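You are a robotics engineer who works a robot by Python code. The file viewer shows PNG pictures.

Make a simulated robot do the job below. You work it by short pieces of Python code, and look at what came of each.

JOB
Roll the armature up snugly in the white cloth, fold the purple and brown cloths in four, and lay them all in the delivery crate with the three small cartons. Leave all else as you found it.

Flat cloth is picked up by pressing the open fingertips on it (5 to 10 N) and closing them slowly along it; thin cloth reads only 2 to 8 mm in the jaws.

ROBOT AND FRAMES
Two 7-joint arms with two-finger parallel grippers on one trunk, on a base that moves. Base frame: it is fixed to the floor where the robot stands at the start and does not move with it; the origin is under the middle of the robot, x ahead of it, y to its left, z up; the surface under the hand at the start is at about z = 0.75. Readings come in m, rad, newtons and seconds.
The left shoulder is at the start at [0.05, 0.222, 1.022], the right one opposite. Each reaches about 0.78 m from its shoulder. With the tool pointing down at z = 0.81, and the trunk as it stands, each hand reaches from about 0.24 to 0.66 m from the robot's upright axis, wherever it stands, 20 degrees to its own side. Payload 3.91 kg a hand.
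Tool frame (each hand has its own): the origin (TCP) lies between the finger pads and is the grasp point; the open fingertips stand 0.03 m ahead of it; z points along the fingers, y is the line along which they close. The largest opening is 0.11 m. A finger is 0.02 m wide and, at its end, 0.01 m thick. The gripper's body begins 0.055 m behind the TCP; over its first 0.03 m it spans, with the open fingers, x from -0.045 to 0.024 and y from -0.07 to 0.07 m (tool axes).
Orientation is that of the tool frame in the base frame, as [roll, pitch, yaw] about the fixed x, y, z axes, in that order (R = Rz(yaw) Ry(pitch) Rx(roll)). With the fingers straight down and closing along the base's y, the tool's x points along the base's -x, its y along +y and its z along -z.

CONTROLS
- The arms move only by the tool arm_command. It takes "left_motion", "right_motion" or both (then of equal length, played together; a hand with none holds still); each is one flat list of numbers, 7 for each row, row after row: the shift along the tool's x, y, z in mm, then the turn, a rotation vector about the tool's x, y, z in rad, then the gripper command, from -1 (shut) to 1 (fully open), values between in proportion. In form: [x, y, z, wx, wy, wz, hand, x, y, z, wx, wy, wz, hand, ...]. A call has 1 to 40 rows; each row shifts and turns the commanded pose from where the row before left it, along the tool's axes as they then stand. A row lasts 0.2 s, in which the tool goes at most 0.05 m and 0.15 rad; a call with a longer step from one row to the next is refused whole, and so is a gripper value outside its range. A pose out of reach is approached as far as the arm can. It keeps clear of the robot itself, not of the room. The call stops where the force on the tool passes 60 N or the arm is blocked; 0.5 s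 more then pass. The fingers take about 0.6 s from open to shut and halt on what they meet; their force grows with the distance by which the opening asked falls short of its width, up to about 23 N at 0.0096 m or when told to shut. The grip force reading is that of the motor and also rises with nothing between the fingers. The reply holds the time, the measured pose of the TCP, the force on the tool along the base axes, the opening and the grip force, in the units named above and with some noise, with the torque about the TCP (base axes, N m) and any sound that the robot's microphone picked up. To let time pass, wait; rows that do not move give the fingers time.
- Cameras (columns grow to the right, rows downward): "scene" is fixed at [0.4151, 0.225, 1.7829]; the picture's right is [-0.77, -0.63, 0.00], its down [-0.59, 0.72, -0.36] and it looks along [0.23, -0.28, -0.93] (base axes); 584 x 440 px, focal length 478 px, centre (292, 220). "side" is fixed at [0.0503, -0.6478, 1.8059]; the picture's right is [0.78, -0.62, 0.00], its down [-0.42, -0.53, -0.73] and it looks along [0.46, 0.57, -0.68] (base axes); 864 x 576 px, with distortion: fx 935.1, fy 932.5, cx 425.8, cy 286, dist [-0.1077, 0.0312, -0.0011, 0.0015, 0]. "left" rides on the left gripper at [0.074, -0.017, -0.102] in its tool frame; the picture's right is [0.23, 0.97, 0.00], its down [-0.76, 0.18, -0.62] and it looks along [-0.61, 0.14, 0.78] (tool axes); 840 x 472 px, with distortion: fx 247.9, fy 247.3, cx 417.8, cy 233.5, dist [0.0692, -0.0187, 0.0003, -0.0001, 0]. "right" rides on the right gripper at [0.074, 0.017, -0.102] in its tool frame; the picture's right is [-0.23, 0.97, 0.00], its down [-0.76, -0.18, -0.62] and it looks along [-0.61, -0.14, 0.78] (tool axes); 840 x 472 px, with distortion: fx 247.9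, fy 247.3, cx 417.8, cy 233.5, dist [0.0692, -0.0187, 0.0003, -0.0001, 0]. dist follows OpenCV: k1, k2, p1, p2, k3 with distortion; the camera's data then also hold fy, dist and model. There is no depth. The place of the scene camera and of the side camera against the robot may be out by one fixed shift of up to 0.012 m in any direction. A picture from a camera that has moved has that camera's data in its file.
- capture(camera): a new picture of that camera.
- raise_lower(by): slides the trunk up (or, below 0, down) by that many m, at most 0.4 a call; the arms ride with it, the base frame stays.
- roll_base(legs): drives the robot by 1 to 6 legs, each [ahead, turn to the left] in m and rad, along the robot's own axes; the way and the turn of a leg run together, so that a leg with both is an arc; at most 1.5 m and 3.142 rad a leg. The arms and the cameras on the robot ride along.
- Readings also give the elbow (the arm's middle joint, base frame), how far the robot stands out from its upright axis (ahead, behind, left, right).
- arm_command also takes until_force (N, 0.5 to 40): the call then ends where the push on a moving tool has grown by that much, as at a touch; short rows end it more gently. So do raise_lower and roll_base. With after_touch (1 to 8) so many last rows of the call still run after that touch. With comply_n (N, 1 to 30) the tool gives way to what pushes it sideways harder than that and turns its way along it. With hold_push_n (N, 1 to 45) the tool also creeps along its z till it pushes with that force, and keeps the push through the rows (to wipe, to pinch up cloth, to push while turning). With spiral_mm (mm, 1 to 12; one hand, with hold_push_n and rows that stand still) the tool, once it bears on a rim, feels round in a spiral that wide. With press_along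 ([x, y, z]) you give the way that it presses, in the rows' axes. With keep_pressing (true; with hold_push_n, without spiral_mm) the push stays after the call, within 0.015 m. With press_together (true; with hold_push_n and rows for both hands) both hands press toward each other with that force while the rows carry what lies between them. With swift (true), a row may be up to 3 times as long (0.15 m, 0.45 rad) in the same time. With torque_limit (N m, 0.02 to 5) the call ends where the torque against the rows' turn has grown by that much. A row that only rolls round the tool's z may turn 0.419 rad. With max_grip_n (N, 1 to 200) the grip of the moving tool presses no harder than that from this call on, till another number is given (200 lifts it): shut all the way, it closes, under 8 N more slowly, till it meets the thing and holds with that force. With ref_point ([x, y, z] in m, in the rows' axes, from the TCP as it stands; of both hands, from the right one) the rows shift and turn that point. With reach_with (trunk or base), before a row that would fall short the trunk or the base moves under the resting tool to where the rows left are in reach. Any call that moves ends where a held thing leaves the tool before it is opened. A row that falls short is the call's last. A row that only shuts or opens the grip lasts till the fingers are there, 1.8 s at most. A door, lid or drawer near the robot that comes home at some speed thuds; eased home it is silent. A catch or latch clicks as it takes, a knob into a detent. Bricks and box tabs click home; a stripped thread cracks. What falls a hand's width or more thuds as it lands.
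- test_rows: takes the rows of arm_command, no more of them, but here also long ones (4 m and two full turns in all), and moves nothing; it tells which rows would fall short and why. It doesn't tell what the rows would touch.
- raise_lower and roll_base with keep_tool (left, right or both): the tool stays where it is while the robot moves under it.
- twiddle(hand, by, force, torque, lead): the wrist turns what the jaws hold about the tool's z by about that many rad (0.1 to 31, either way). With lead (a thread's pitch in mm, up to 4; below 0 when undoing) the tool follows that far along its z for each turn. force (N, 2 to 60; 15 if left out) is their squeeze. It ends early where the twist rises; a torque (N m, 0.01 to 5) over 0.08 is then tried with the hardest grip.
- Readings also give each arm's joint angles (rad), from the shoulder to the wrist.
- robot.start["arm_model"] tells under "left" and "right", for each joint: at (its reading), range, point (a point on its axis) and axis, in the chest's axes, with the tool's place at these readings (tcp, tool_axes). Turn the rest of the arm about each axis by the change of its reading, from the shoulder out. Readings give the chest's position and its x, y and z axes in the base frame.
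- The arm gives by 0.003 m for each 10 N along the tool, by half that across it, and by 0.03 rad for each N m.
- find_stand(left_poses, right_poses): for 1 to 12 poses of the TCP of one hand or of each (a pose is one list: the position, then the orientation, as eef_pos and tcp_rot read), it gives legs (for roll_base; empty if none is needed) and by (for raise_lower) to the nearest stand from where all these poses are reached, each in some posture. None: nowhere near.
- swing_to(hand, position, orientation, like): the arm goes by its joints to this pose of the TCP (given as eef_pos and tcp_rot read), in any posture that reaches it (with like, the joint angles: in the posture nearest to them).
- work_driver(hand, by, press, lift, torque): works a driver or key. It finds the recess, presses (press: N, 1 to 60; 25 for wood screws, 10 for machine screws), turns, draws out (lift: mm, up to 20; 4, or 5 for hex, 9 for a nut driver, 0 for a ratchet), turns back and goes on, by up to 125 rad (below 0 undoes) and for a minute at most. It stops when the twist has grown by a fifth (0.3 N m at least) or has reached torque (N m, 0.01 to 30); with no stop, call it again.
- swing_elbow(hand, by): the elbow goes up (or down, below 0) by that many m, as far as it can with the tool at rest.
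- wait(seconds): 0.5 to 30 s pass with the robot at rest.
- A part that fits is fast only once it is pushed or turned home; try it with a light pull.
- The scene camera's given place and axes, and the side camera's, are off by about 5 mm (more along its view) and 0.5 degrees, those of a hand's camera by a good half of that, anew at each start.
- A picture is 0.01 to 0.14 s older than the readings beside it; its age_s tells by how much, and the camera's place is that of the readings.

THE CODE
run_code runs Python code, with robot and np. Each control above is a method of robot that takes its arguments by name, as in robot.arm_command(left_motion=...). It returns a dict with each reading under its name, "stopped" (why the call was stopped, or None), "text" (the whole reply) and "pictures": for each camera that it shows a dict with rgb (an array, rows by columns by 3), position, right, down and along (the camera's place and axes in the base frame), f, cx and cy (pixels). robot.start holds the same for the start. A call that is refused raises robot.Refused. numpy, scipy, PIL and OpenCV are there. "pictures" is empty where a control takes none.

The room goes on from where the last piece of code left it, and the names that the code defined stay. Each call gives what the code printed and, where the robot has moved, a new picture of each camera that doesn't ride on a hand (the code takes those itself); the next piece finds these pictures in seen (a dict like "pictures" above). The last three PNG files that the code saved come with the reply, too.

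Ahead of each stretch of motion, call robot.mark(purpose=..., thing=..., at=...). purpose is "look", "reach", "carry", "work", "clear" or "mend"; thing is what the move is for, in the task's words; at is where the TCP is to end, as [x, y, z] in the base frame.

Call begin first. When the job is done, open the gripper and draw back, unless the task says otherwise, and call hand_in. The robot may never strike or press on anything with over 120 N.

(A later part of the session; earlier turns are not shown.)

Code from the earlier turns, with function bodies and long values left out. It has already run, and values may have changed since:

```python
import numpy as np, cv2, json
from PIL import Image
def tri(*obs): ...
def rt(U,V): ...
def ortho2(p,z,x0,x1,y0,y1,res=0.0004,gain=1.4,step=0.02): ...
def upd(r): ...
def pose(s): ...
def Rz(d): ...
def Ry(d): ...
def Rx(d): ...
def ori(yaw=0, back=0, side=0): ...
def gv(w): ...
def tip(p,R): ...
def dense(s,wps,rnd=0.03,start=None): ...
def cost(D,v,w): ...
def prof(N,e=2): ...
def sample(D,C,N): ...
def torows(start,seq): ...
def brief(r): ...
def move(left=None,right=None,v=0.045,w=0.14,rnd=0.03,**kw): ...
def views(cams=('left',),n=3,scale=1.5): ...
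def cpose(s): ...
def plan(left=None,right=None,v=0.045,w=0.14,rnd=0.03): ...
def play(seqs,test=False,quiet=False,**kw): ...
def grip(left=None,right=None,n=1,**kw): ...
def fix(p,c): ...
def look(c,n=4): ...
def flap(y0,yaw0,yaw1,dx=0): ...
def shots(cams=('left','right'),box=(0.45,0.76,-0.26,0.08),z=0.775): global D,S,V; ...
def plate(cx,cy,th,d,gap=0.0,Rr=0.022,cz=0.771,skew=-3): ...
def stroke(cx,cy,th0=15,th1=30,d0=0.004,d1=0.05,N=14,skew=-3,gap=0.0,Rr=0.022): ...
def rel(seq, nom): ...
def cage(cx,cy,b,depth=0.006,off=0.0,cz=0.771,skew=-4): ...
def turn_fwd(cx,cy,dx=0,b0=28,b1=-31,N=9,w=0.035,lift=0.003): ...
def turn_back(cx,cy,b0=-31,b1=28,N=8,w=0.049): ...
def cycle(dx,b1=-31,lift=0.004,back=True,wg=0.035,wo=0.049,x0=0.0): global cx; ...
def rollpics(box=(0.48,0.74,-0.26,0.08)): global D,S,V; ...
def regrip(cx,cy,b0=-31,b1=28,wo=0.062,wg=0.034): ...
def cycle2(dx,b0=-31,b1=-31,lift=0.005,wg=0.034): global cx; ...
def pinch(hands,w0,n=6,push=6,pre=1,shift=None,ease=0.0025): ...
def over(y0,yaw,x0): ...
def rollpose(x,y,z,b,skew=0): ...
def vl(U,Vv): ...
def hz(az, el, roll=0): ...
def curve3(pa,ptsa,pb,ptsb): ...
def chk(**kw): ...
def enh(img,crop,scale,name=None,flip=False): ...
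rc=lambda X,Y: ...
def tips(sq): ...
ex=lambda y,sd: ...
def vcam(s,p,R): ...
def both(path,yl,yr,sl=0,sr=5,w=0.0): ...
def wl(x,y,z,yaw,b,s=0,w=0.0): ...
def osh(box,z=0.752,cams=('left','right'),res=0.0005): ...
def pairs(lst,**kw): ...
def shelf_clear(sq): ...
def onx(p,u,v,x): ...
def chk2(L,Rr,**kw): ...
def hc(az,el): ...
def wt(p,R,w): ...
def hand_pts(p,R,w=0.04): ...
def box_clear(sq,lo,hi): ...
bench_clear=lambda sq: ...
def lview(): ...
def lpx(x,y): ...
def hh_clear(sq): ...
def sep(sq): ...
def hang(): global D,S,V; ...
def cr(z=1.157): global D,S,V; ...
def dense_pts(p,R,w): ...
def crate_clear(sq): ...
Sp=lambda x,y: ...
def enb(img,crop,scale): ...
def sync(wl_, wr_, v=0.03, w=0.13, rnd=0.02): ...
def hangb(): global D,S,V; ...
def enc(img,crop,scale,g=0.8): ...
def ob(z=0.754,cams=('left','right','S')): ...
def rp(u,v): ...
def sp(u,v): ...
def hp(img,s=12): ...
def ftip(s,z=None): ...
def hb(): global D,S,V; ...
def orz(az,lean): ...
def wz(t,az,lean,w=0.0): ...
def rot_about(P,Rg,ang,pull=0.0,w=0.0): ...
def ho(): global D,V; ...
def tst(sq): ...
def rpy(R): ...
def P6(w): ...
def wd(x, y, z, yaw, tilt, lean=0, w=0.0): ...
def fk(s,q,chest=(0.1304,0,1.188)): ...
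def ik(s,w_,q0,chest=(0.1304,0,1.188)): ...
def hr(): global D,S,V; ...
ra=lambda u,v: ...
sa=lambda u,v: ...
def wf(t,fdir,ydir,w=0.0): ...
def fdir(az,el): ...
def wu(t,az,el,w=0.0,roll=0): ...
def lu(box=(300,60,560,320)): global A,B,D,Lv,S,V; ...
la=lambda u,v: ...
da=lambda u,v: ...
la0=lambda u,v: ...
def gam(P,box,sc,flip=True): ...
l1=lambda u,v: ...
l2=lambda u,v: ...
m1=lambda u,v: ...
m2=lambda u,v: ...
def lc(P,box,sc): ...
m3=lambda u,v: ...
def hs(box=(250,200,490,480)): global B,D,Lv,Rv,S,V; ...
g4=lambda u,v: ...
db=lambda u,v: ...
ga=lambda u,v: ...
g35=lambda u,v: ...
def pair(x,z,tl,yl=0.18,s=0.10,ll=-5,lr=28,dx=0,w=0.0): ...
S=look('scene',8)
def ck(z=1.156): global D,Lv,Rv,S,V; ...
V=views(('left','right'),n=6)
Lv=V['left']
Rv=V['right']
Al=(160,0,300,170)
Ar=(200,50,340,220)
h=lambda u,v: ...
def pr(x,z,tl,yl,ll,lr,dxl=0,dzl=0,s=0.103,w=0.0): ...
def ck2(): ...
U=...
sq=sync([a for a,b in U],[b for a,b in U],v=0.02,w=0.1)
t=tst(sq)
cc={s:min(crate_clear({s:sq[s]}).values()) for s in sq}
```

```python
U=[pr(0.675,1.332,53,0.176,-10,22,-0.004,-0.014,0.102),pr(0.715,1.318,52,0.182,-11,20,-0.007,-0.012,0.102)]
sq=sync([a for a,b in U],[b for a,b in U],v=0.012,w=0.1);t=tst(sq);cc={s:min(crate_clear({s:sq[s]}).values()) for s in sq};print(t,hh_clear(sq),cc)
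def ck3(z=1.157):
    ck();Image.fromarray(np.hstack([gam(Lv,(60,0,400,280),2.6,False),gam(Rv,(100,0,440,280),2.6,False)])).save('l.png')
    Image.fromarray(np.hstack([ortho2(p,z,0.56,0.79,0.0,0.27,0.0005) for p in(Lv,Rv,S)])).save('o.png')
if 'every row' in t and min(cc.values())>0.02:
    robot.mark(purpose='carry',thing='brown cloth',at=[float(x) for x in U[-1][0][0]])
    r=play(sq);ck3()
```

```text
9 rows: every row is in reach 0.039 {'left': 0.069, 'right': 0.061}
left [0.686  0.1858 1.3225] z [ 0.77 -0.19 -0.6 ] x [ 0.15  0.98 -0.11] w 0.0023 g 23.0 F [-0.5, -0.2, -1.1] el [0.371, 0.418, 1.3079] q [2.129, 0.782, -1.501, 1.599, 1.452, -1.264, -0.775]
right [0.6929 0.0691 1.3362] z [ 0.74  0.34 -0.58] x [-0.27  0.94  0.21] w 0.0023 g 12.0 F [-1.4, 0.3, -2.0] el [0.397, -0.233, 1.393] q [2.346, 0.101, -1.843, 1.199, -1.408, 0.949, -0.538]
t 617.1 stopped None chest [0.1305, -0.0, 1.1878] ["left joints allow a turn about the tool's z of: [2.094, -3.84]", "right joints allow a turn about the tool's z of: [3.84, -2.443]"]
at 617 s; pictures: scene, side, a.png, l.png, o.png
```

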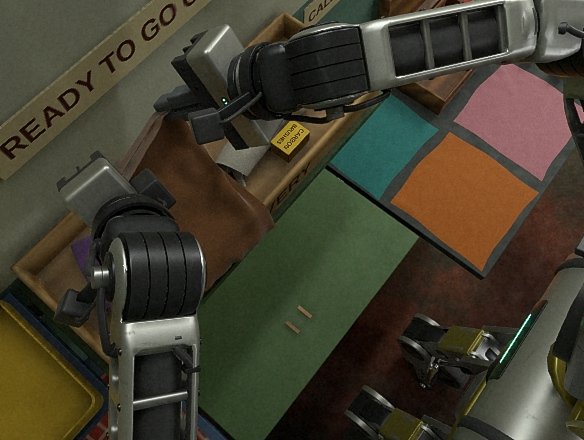

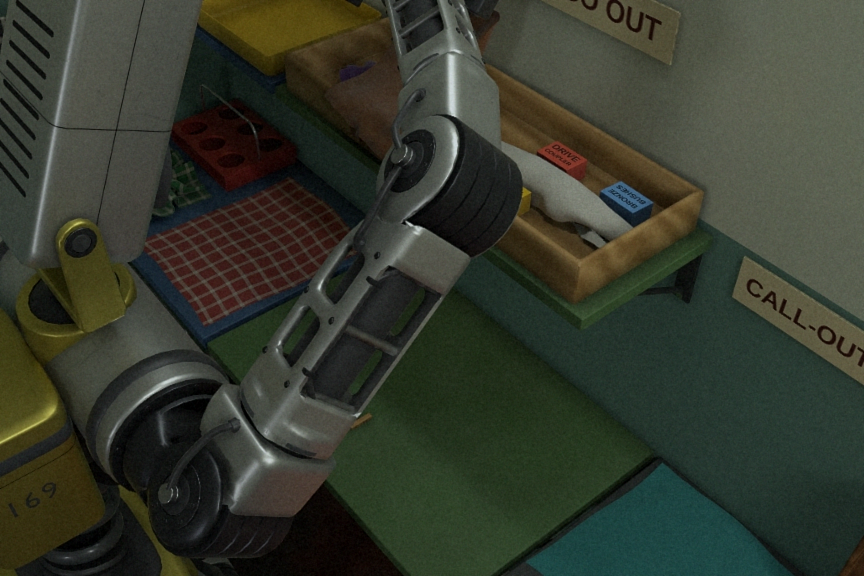

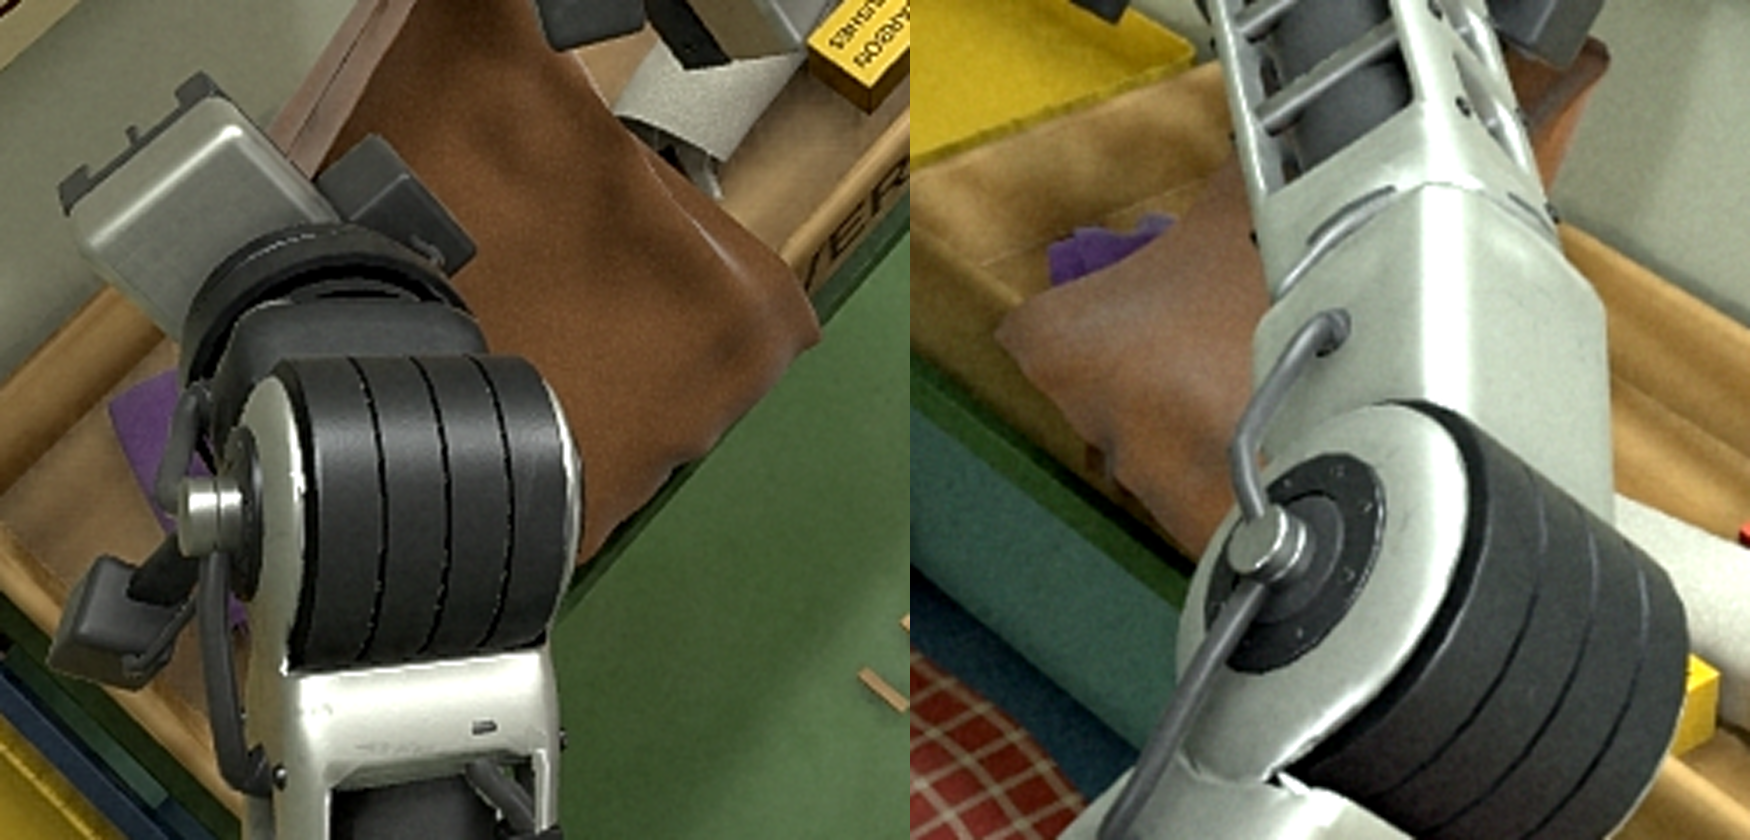

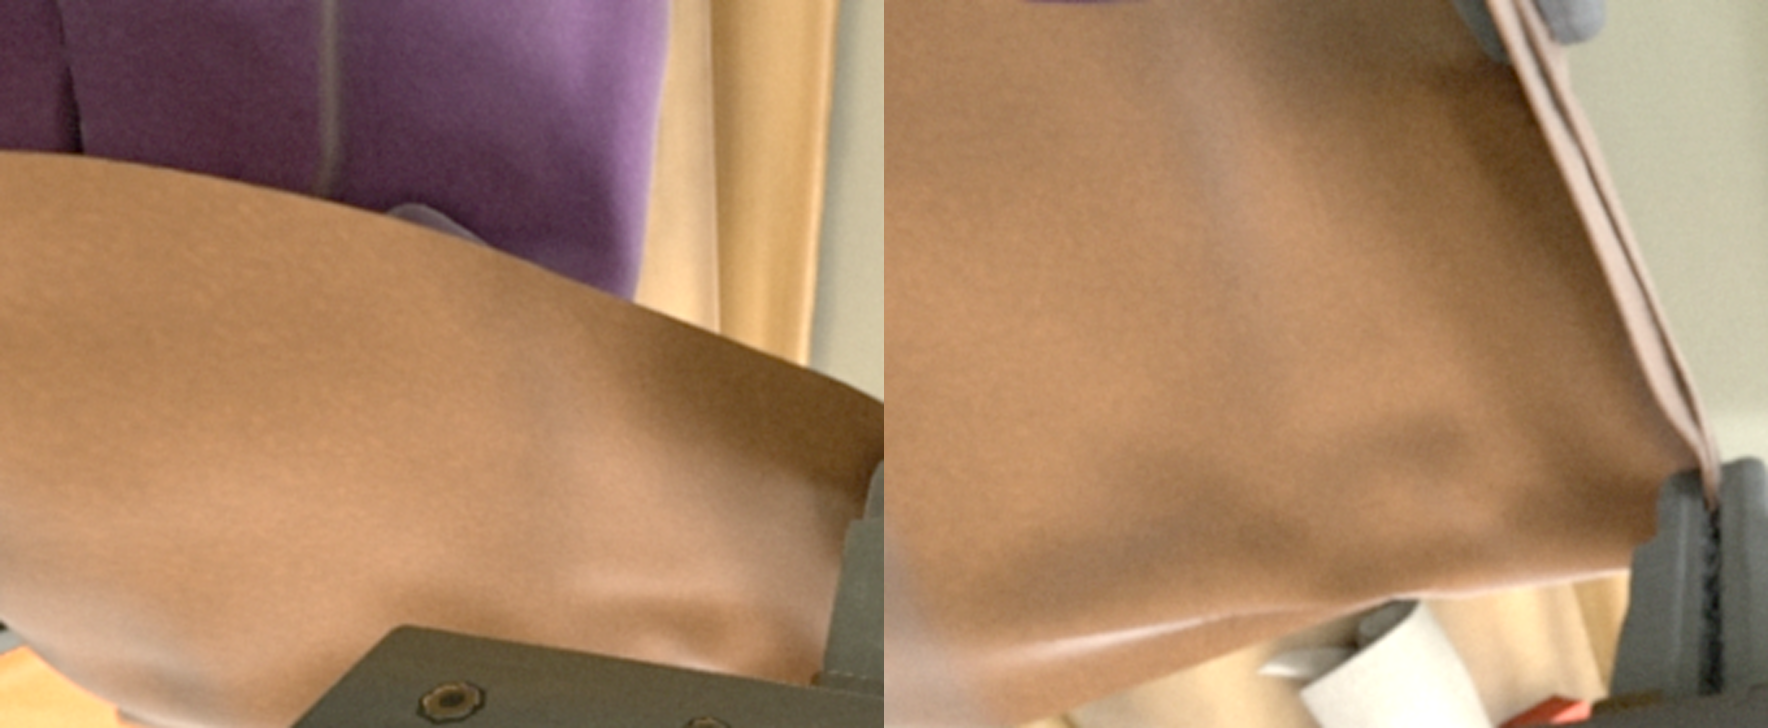

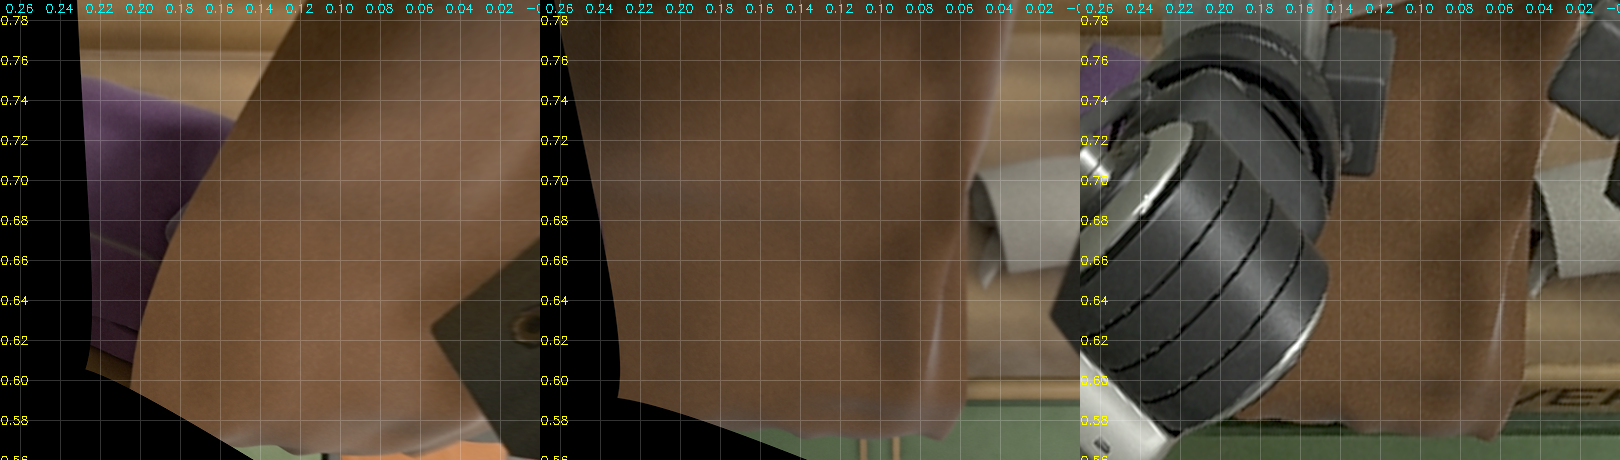

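```python
import inspect
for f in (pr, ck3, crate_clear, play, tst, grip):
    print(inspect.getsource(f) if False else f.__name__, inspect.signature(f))
brief()
ck3(1.16)
```

```text
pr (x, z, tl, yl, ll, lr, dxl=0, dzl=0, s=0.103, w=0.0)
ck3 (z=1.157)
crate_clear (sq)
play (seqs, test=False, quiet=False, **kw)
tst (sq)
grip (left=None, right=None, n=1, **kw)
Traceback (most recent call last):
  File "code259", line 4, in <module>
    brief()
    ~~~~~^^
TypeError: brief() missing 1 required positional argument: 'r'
at 617 s; pictures: none, as the robot has not moved
```

```python
ck3(1.16)
for c in ('scene','side'):
    p=robot.capture(camera=c)
    print(c, type(p), list(p.keys())[:20])
```

```text
scene <class 'dict'> ['stopped', 'text', 'taken', 'pictures']
side <class 'dict'> ['stopped', 'text', 'taken', 'pictures']
at 617 s; pictures: a.png, l.png, o.png
```

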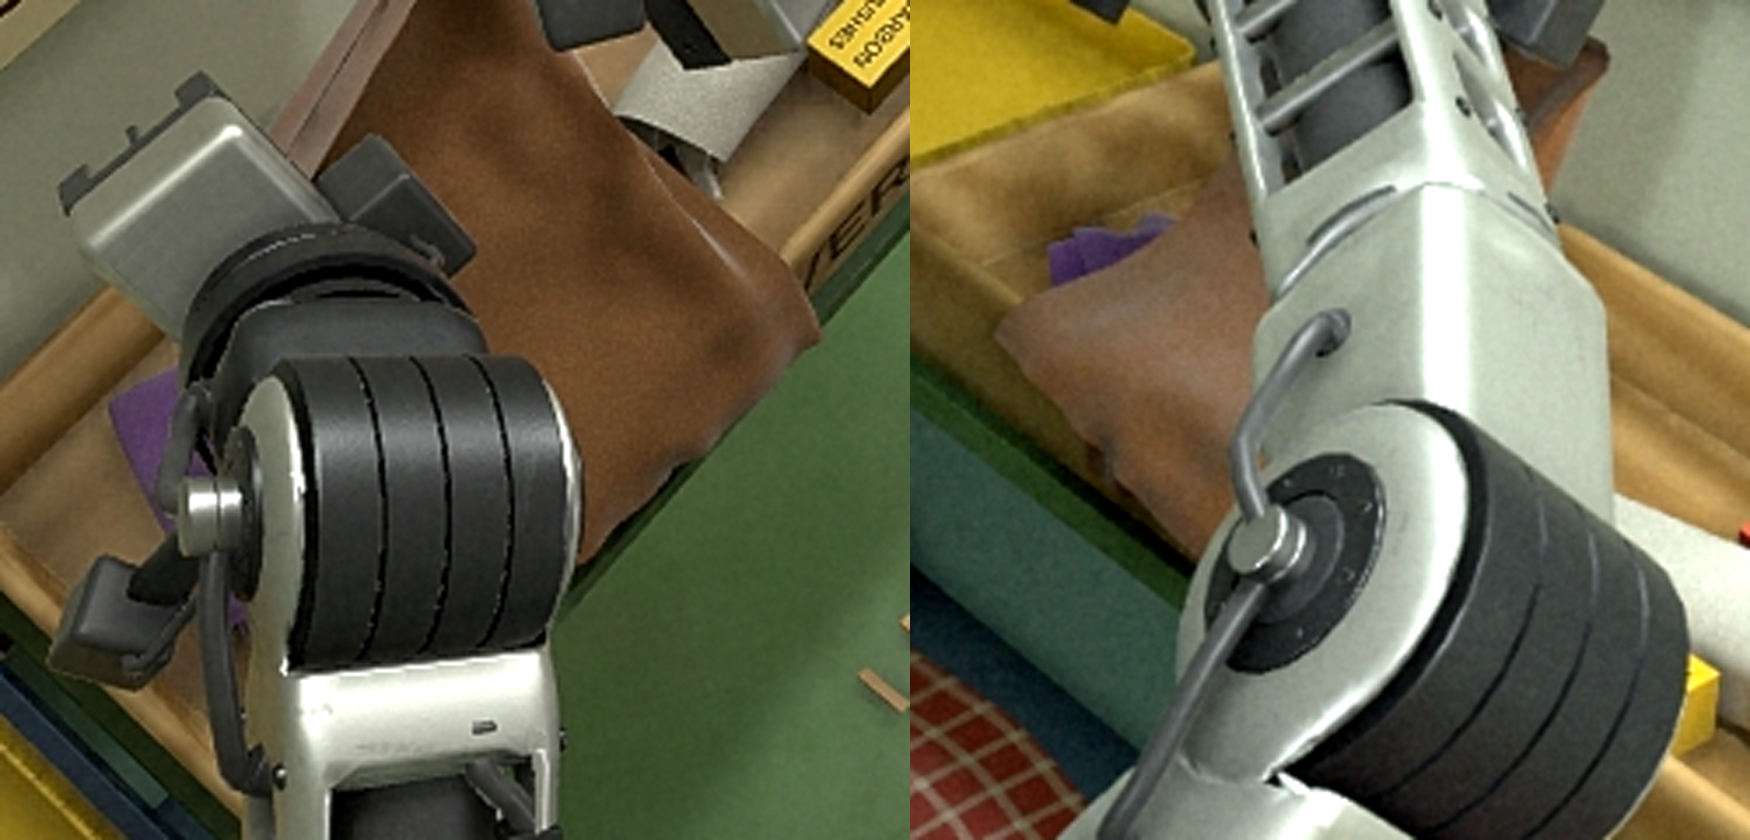

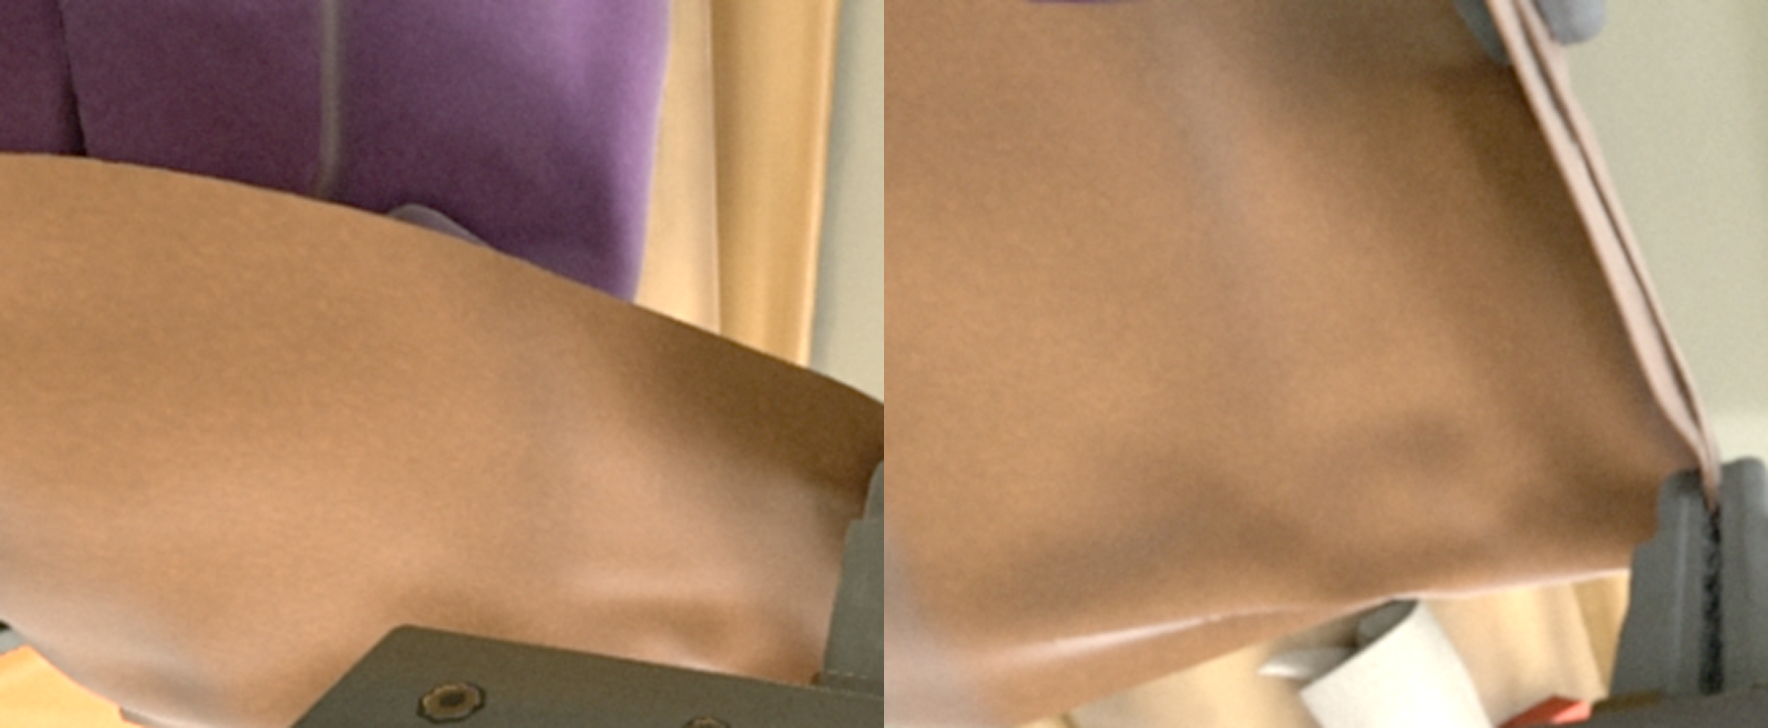

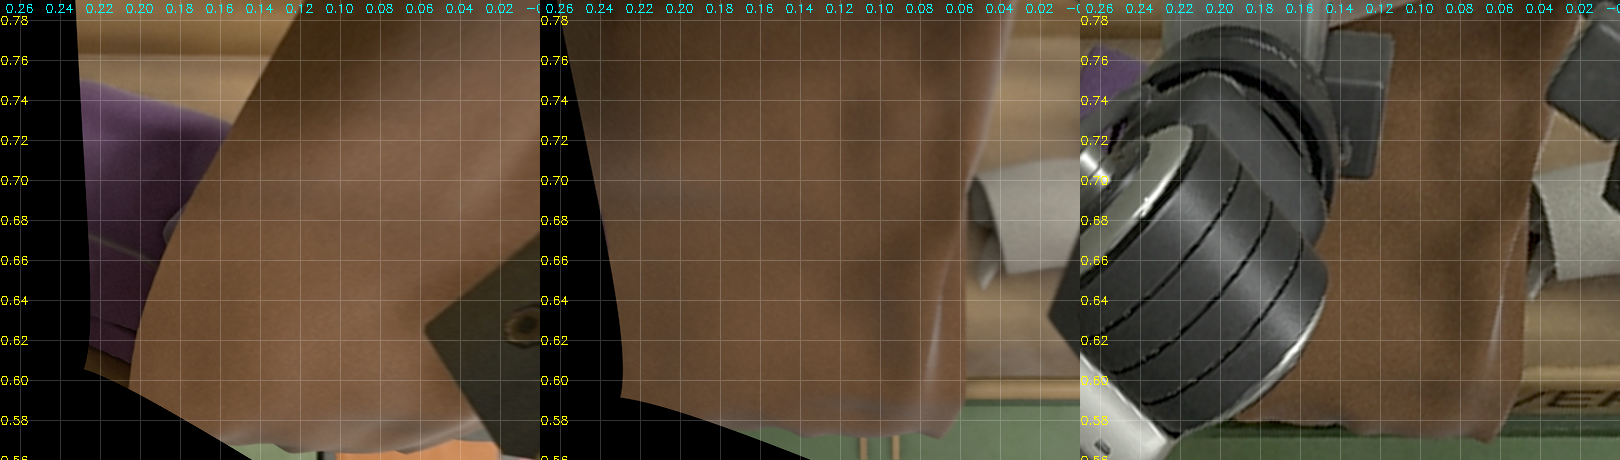

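```python
U=[pr(0.748,1.305,52,0.182,-11,20,-0.007,-0.012,0.102)]
sq=sync([a for a,b in U],[b for a,b in U],v=0.008,w=0.1)
t=tst(sq); print(t)
print(crate_clear({'left':sq['left']}), crate_clear({'right':sq['right']}), hh_clear(sq))
if 'every row' in t:
    robot.mark(purpose='carry',thing='brown cloth',at=[0.735,0.09,1.325])
    play(sq)
    ck3(1.16)
```

```text
7 rows: every row is in reach
{'front': 0.1, 'end': 0.136, 'wall': 0.036, 'back': 0.098, 'tray': 0.16, 'roll': 0.13, 'floor': 0.132} {'front': 0.109, 'end': 0.254, 'wall': 0.028, 'back': 0.105, 'tray': 0.293, 'roll': 0.08, 'floor': 0.138} 0.039
left [0.7186 0.1861 1.3105] z [ 0.77 -0.19 -0.6 ] x [ 0.15  0.98 -0.11] w 0.0023 g 23.5 F [-0.2, -0.4, -1.5] el [0.386, 0.406, 1.302] q [2.075, 0.73, -1.508, 1.491, 1.429, -1.21, -0.831]
right [0.7257 0.0692 1.323 ] z [ 0.74  0.34 -0.58] x [-0.27  0.94  0.21] w 0.0023 g 11.9 F [-1.0, 1.7, -1.3] el [0.413, -0.22, 1.375] q [2.267, 0.058, -1.845, 1.07, -1.41, 0.925, -0.627]
t 619.2 stopped None chest [0.1304, -0.0, 1.1878] ["left joints allow a turn about the tool's z of: [2.094, -3.84]", "right joints allow a turn about the tool's z of: [3.665, -2.269]"]
at 619 s; pictures: scene, side, a.png, l.png, o.png
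```

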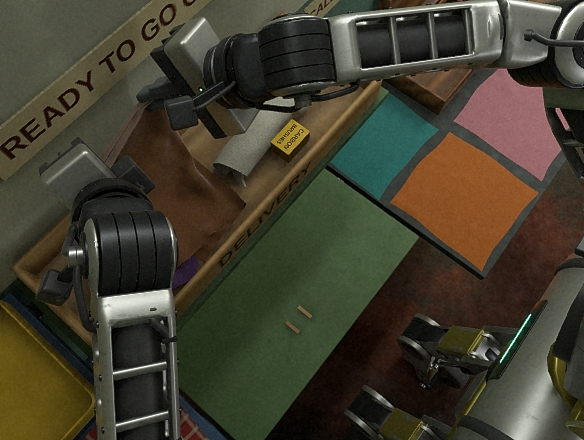

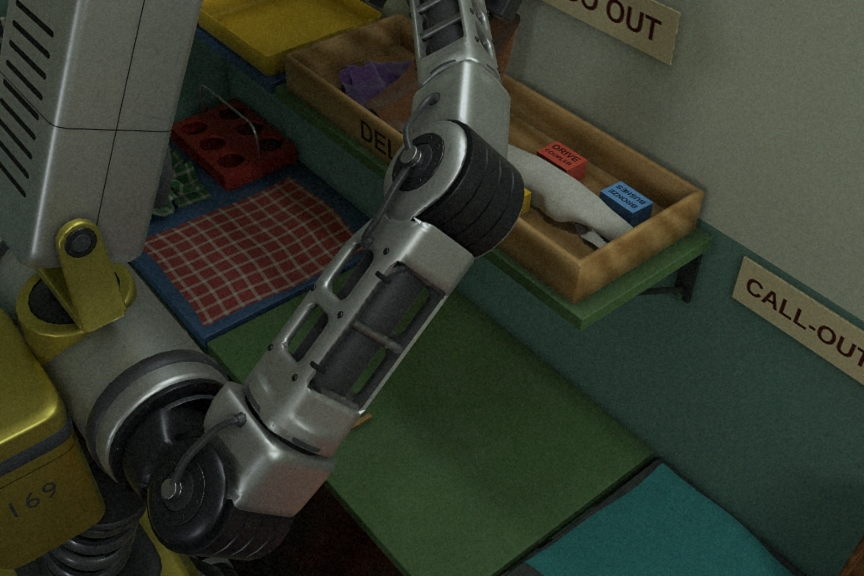

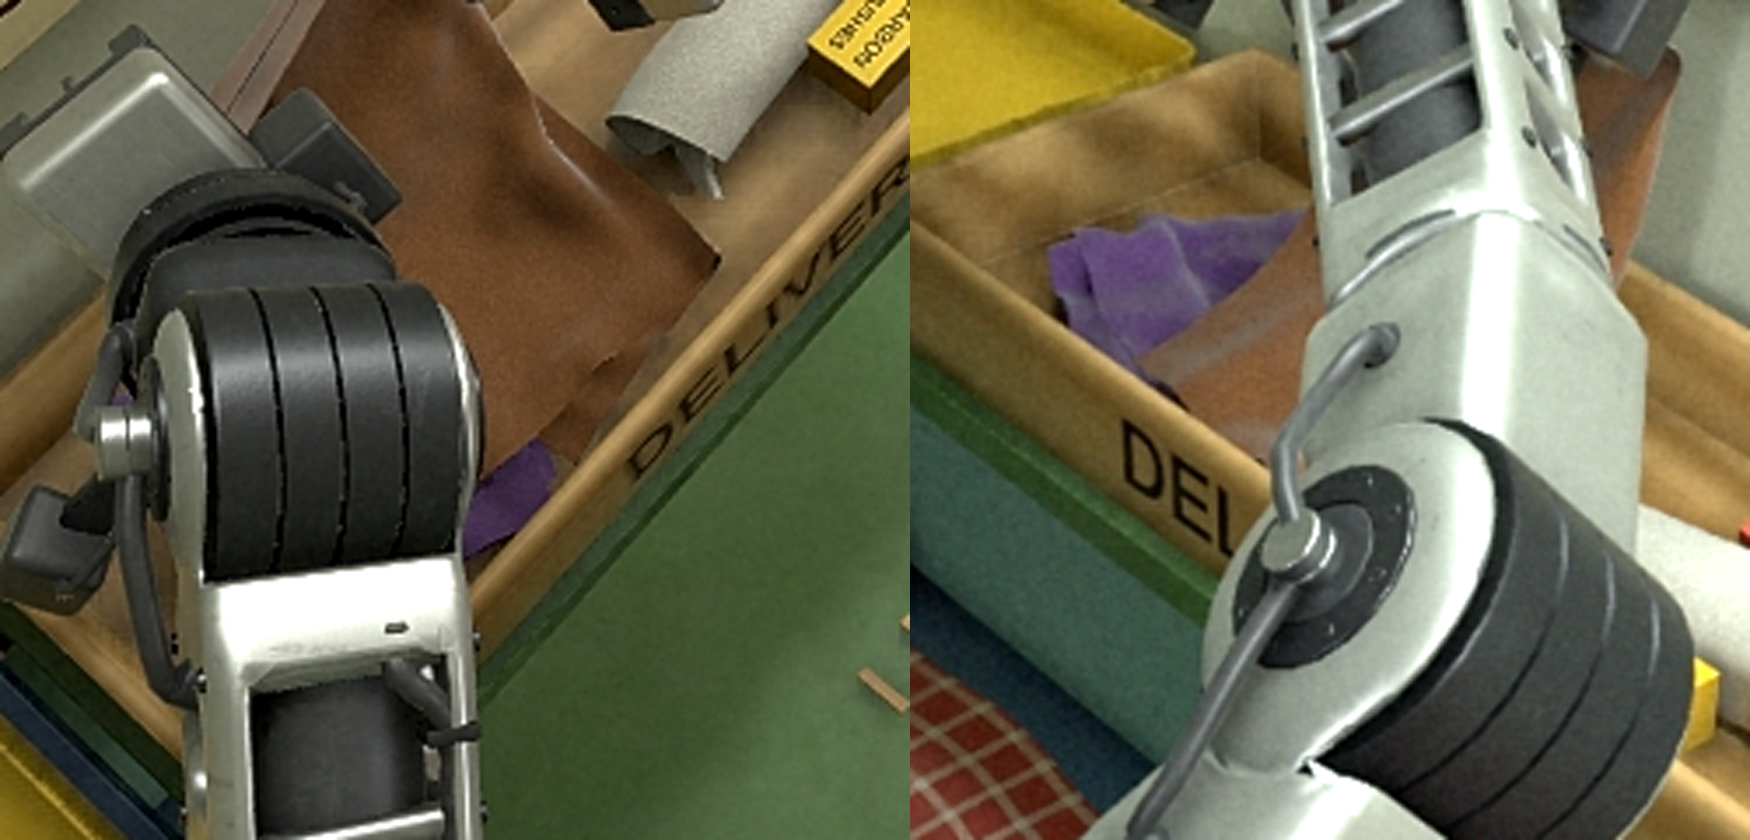

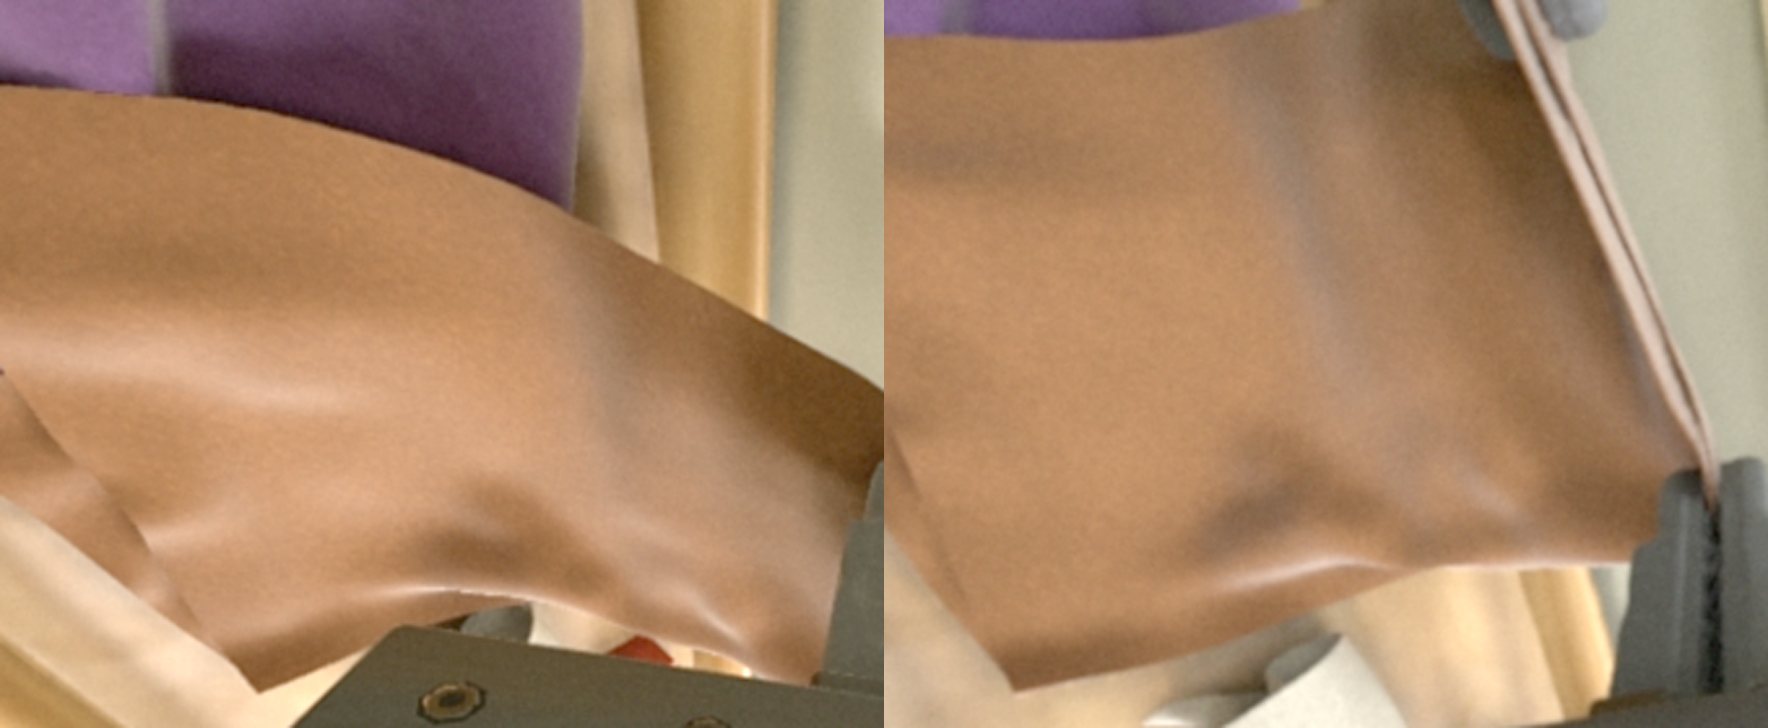

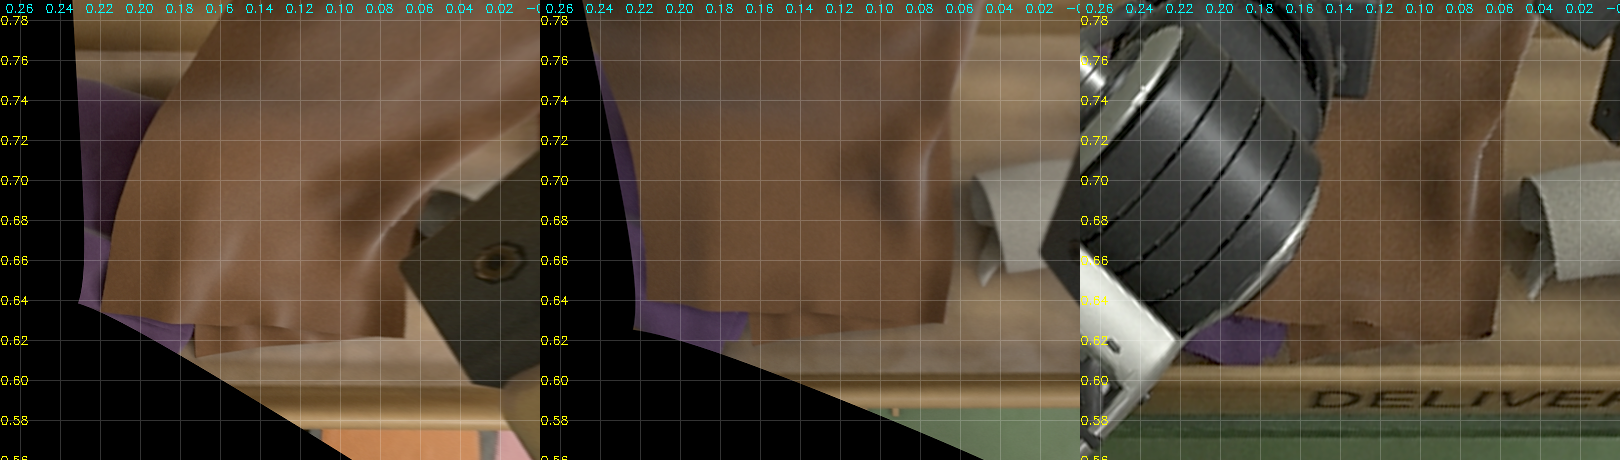

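```python
from PIL import Image
import cv2
L=robot.capture(camera='left')['pictures']['left']
R=robot.capture(camera='right')['pictures']['right']
S=robot.capture(camera='scene')['pictures']['scene']
D=robot.capture(camera='side')['pictures']['side']
Image.fromarray(L['rgb']).resize((1680,944),Image.LANCZOS).save('a.png')
Image.fromarray(R['rgb']).resize((1680,944),Image.LANCZOS).save('b.png')
```

```text
at 619 s; pictures: a.png, b.png
```

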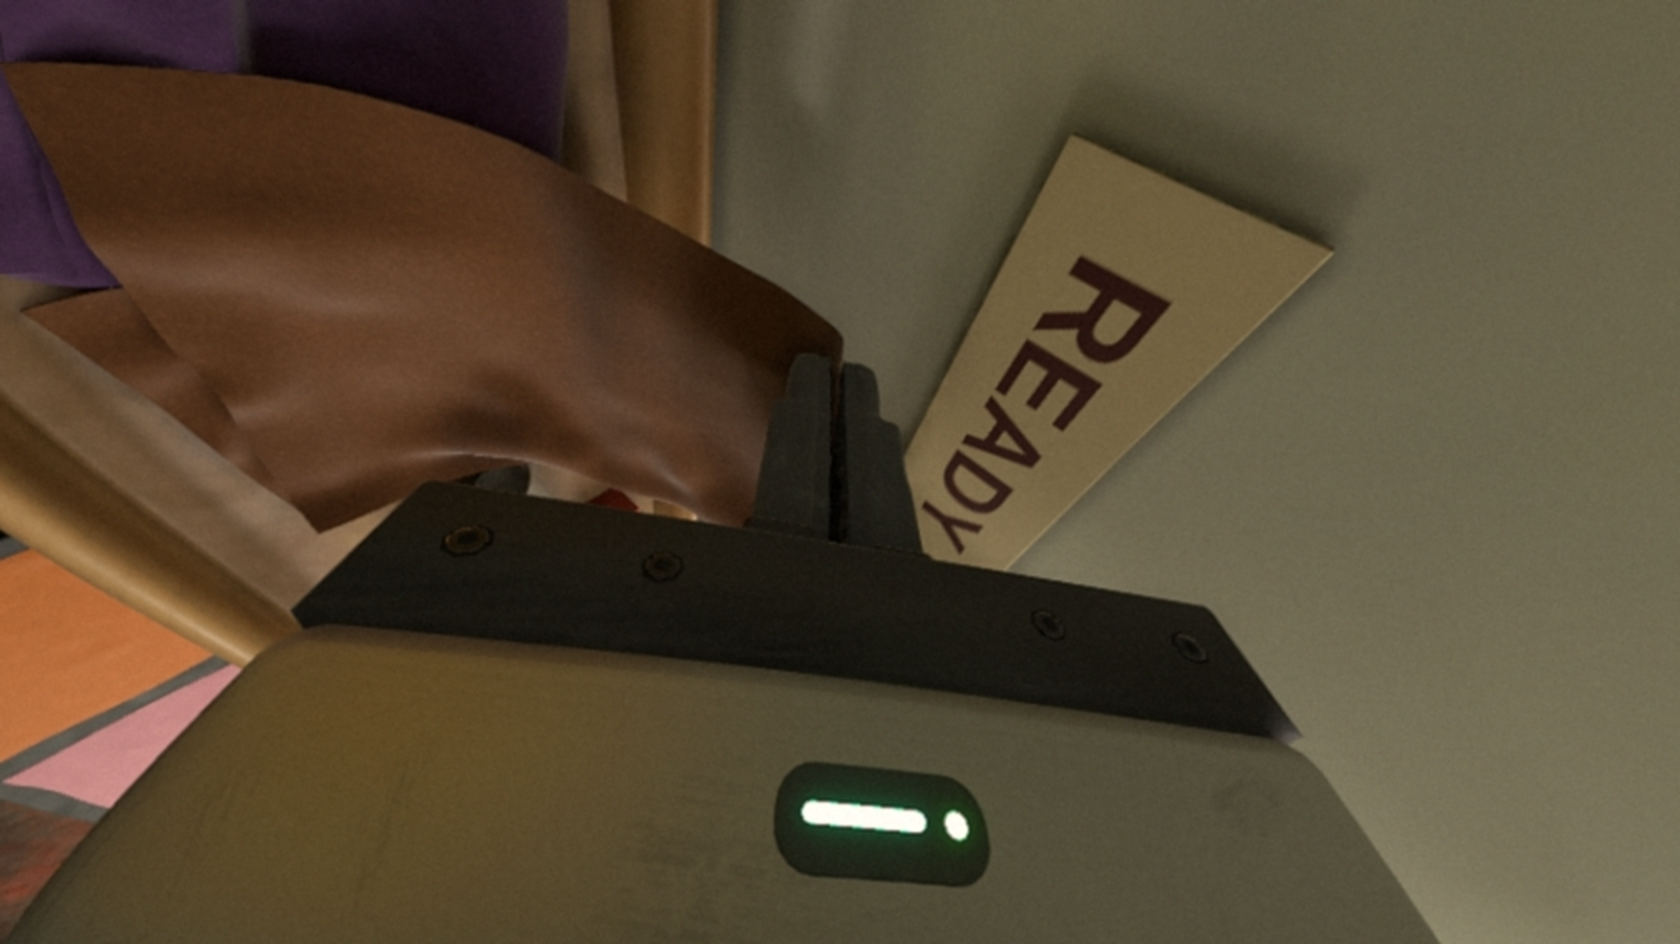

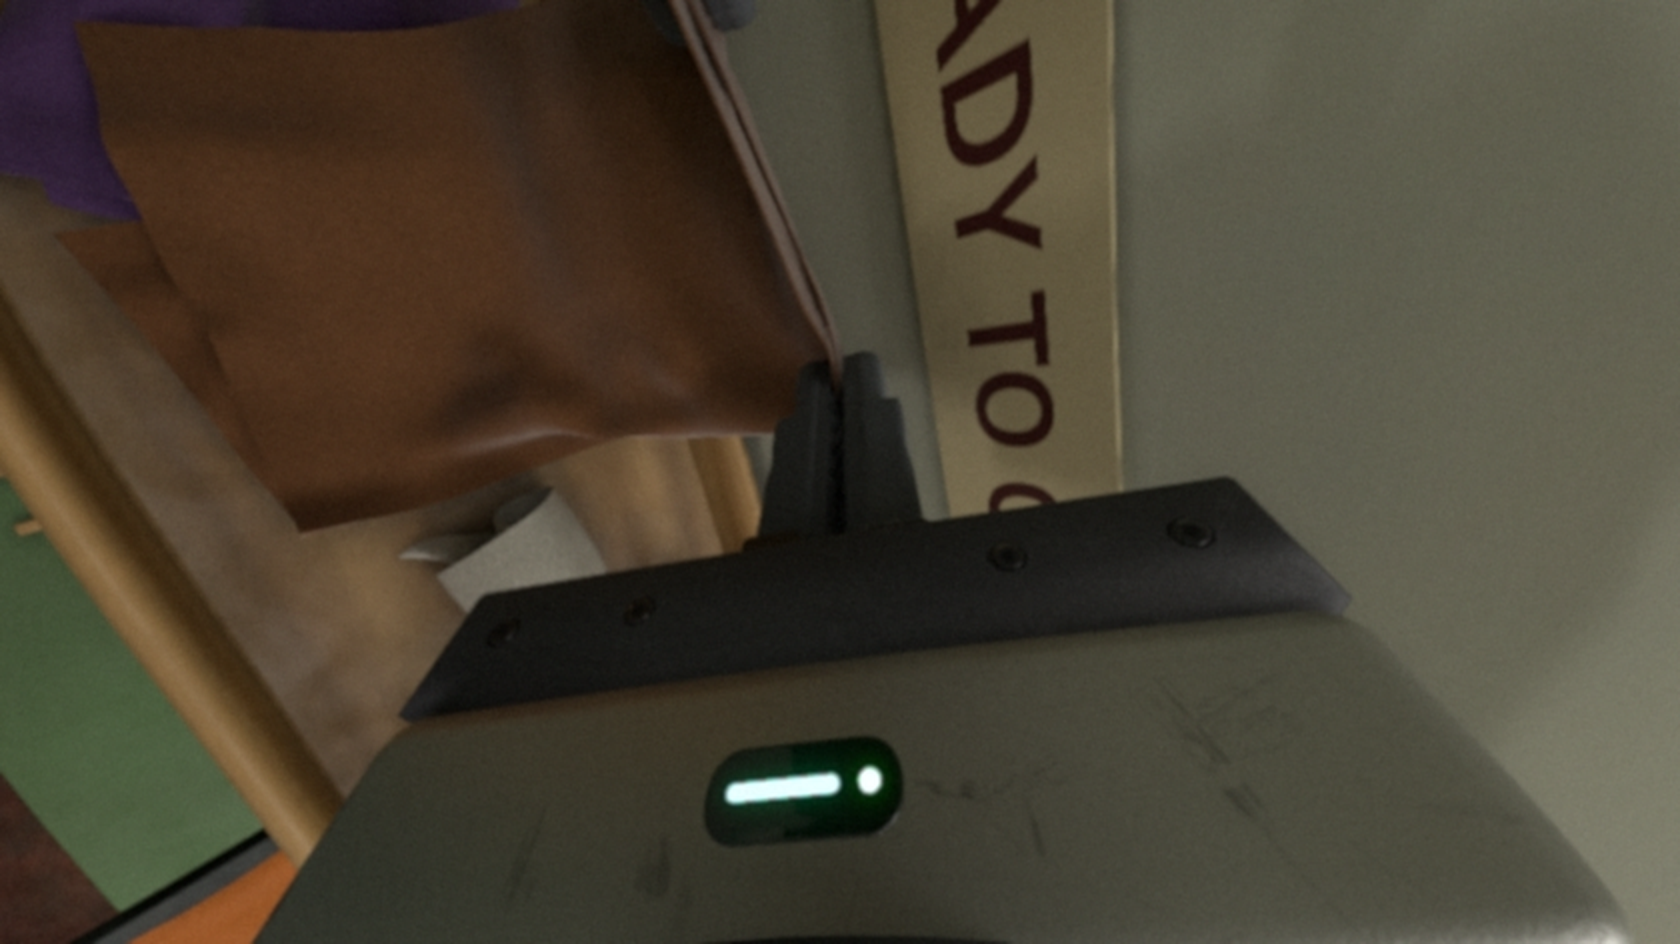

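```python
def T(l,r): return tri((L,l[0]/2,l[1]/2),(R,r[0]/2,r[1]/2))
for n,l,r in (('top',(4,63),(78,22)),('bot',(22,310),(56,234)),('fold',(319,532),(300,531))):
    print(n,T(l,r))
```

```text
top (array([0.6379, 0.2186, 1.156 ]), [0.0031, 0.0031])
bot (array([0.6134, 0.1664, 1.1495]), [0.0033, 0.0033])
fold (array([0.6252, 0.069 , 1.1607]), [0.0036, 0.0036])
at 619 s; pictures: none, as the robot has not moved
```

```python
import os,glob,time
g=globals()
for k,v in list(g.items()):
    if isinstance(v,dict) and 'rgb' in v:
        print(k, v['rgb'].shape, np.round(v['position'],3))
    elif isinstance(v,dict) and any(isinstance(x,dict) and 'rgb' in x for x in v.values()):
        print(k,'dict',{a:np.round(b['position'],3).tolist() for a,b in v.items() if isinstance(b,dict) and 'rgb' in b})
for f in sorted(glob.glob('*.png'),key=os.path.getmtime): print(f, round(time.time()-os.path.getmtime(f)))
```

```text
seen dict {'scene': [0.415, 0.225, 1.783], 'side': [0.05, -0.648, 1.806]}
P0 dict {'scene': [0.415, 0.225, 1.783], 'side': [0.05, -0.648, 1.806], 'left': [0.291, 0.155, 1.07], 'right': [0.332, -0.177, 1.024]}
R (472, 840, 3) [0.64  0.104 1.411]
V dict {'left': [0.64, 0.278, 1.351], 'right': [0.64, 0.104, 1.411]}
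S (440, 584, 3) [0.415 0.225 1.783]
D (576, 864, 3) [ 0.05  -0.648  1.806]
L (472, 840, 3) [0.64  0.278 1.351]
Va dict {'left': [0.434, 0.38, 0.885]}
Sa (440, 584, 3) [0.404 0.227 1.783]
Da (576, 864, 3) [ 0.041 -0.654  1.806]
VP dict {'left': [0.438, 0.293, 0.972], 'right': [0.414, 0.021, 0.976]}
lv (472, 840, 3) [0.357 0.298 0.778]
Rv (472, 840, 3) [0.64  0.104 1.411]
Lv (472, 840, 3) [0.64  0.278 1.351]
Lold (472, 840, 3) [0.47  0.277 0.985]
g dict {'R': [0.64, 0.104, 1.411], 'S': [0.415, 0.225, 1.783], 'D': [0.05, -0.648, 1.806], 'L': [0.64, 0.278, 1.351], 'Sa': [0.404, 0.227, 1.783], 'Da': [0.041, -0.654, 1.806], 'lv': [0.357, 0.298, 0.778], 'Rv': [0.64, 0.104, 1.411], 'Lv': [0.64, 0.278, 1.351], 'Lold': [0.47, 0.277, 0.985], 'L1': [0.413, 0.134, 0.868], 'L3': [0.446, 0.009, 0.898]}
L1 (472, 840, 3) [0.413 0.134 0.868]
L3 (472, 840, 3) [0.446 0.009 0.898]
o_scene.png 27719
o_side.png 27719
o_left.png 27719
o_right.png 27718
s.png 21534
r.png 21533
l.png 491
o.png 490
a.png 466
b.png 465
at 619 s; pictures: none, as the robot has not moved
```

```python
Sx=look('scene',8); Dx=look('side',8); Rx=look('right',8); Lx=look('left',8)
print(type(Sx))
def zoom(P,box,sc,gm=0.6):
    im=P['rgb'][box[1]:box[3],box[0]:box[2]].astype(float)/255
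    im=(im/ max(im.max(),1e-3))**gm
    return Image.fromarray((im*255).astype('uint8')).resize(((box[2]-box[0])*sc,(box[3]-box[1])*sc),Image.BICUBIC)
zoom(Sx,(60,70,260,280),5).save('a.png')
zoom(Rx,(130,0,460,270),4).save('b.png')
zoom(Dx,(400,0,560,110),7).save('c.png')
```

```text
<class 'dict'>
at 619 s; pictures: a.png, b.png, c.png
```

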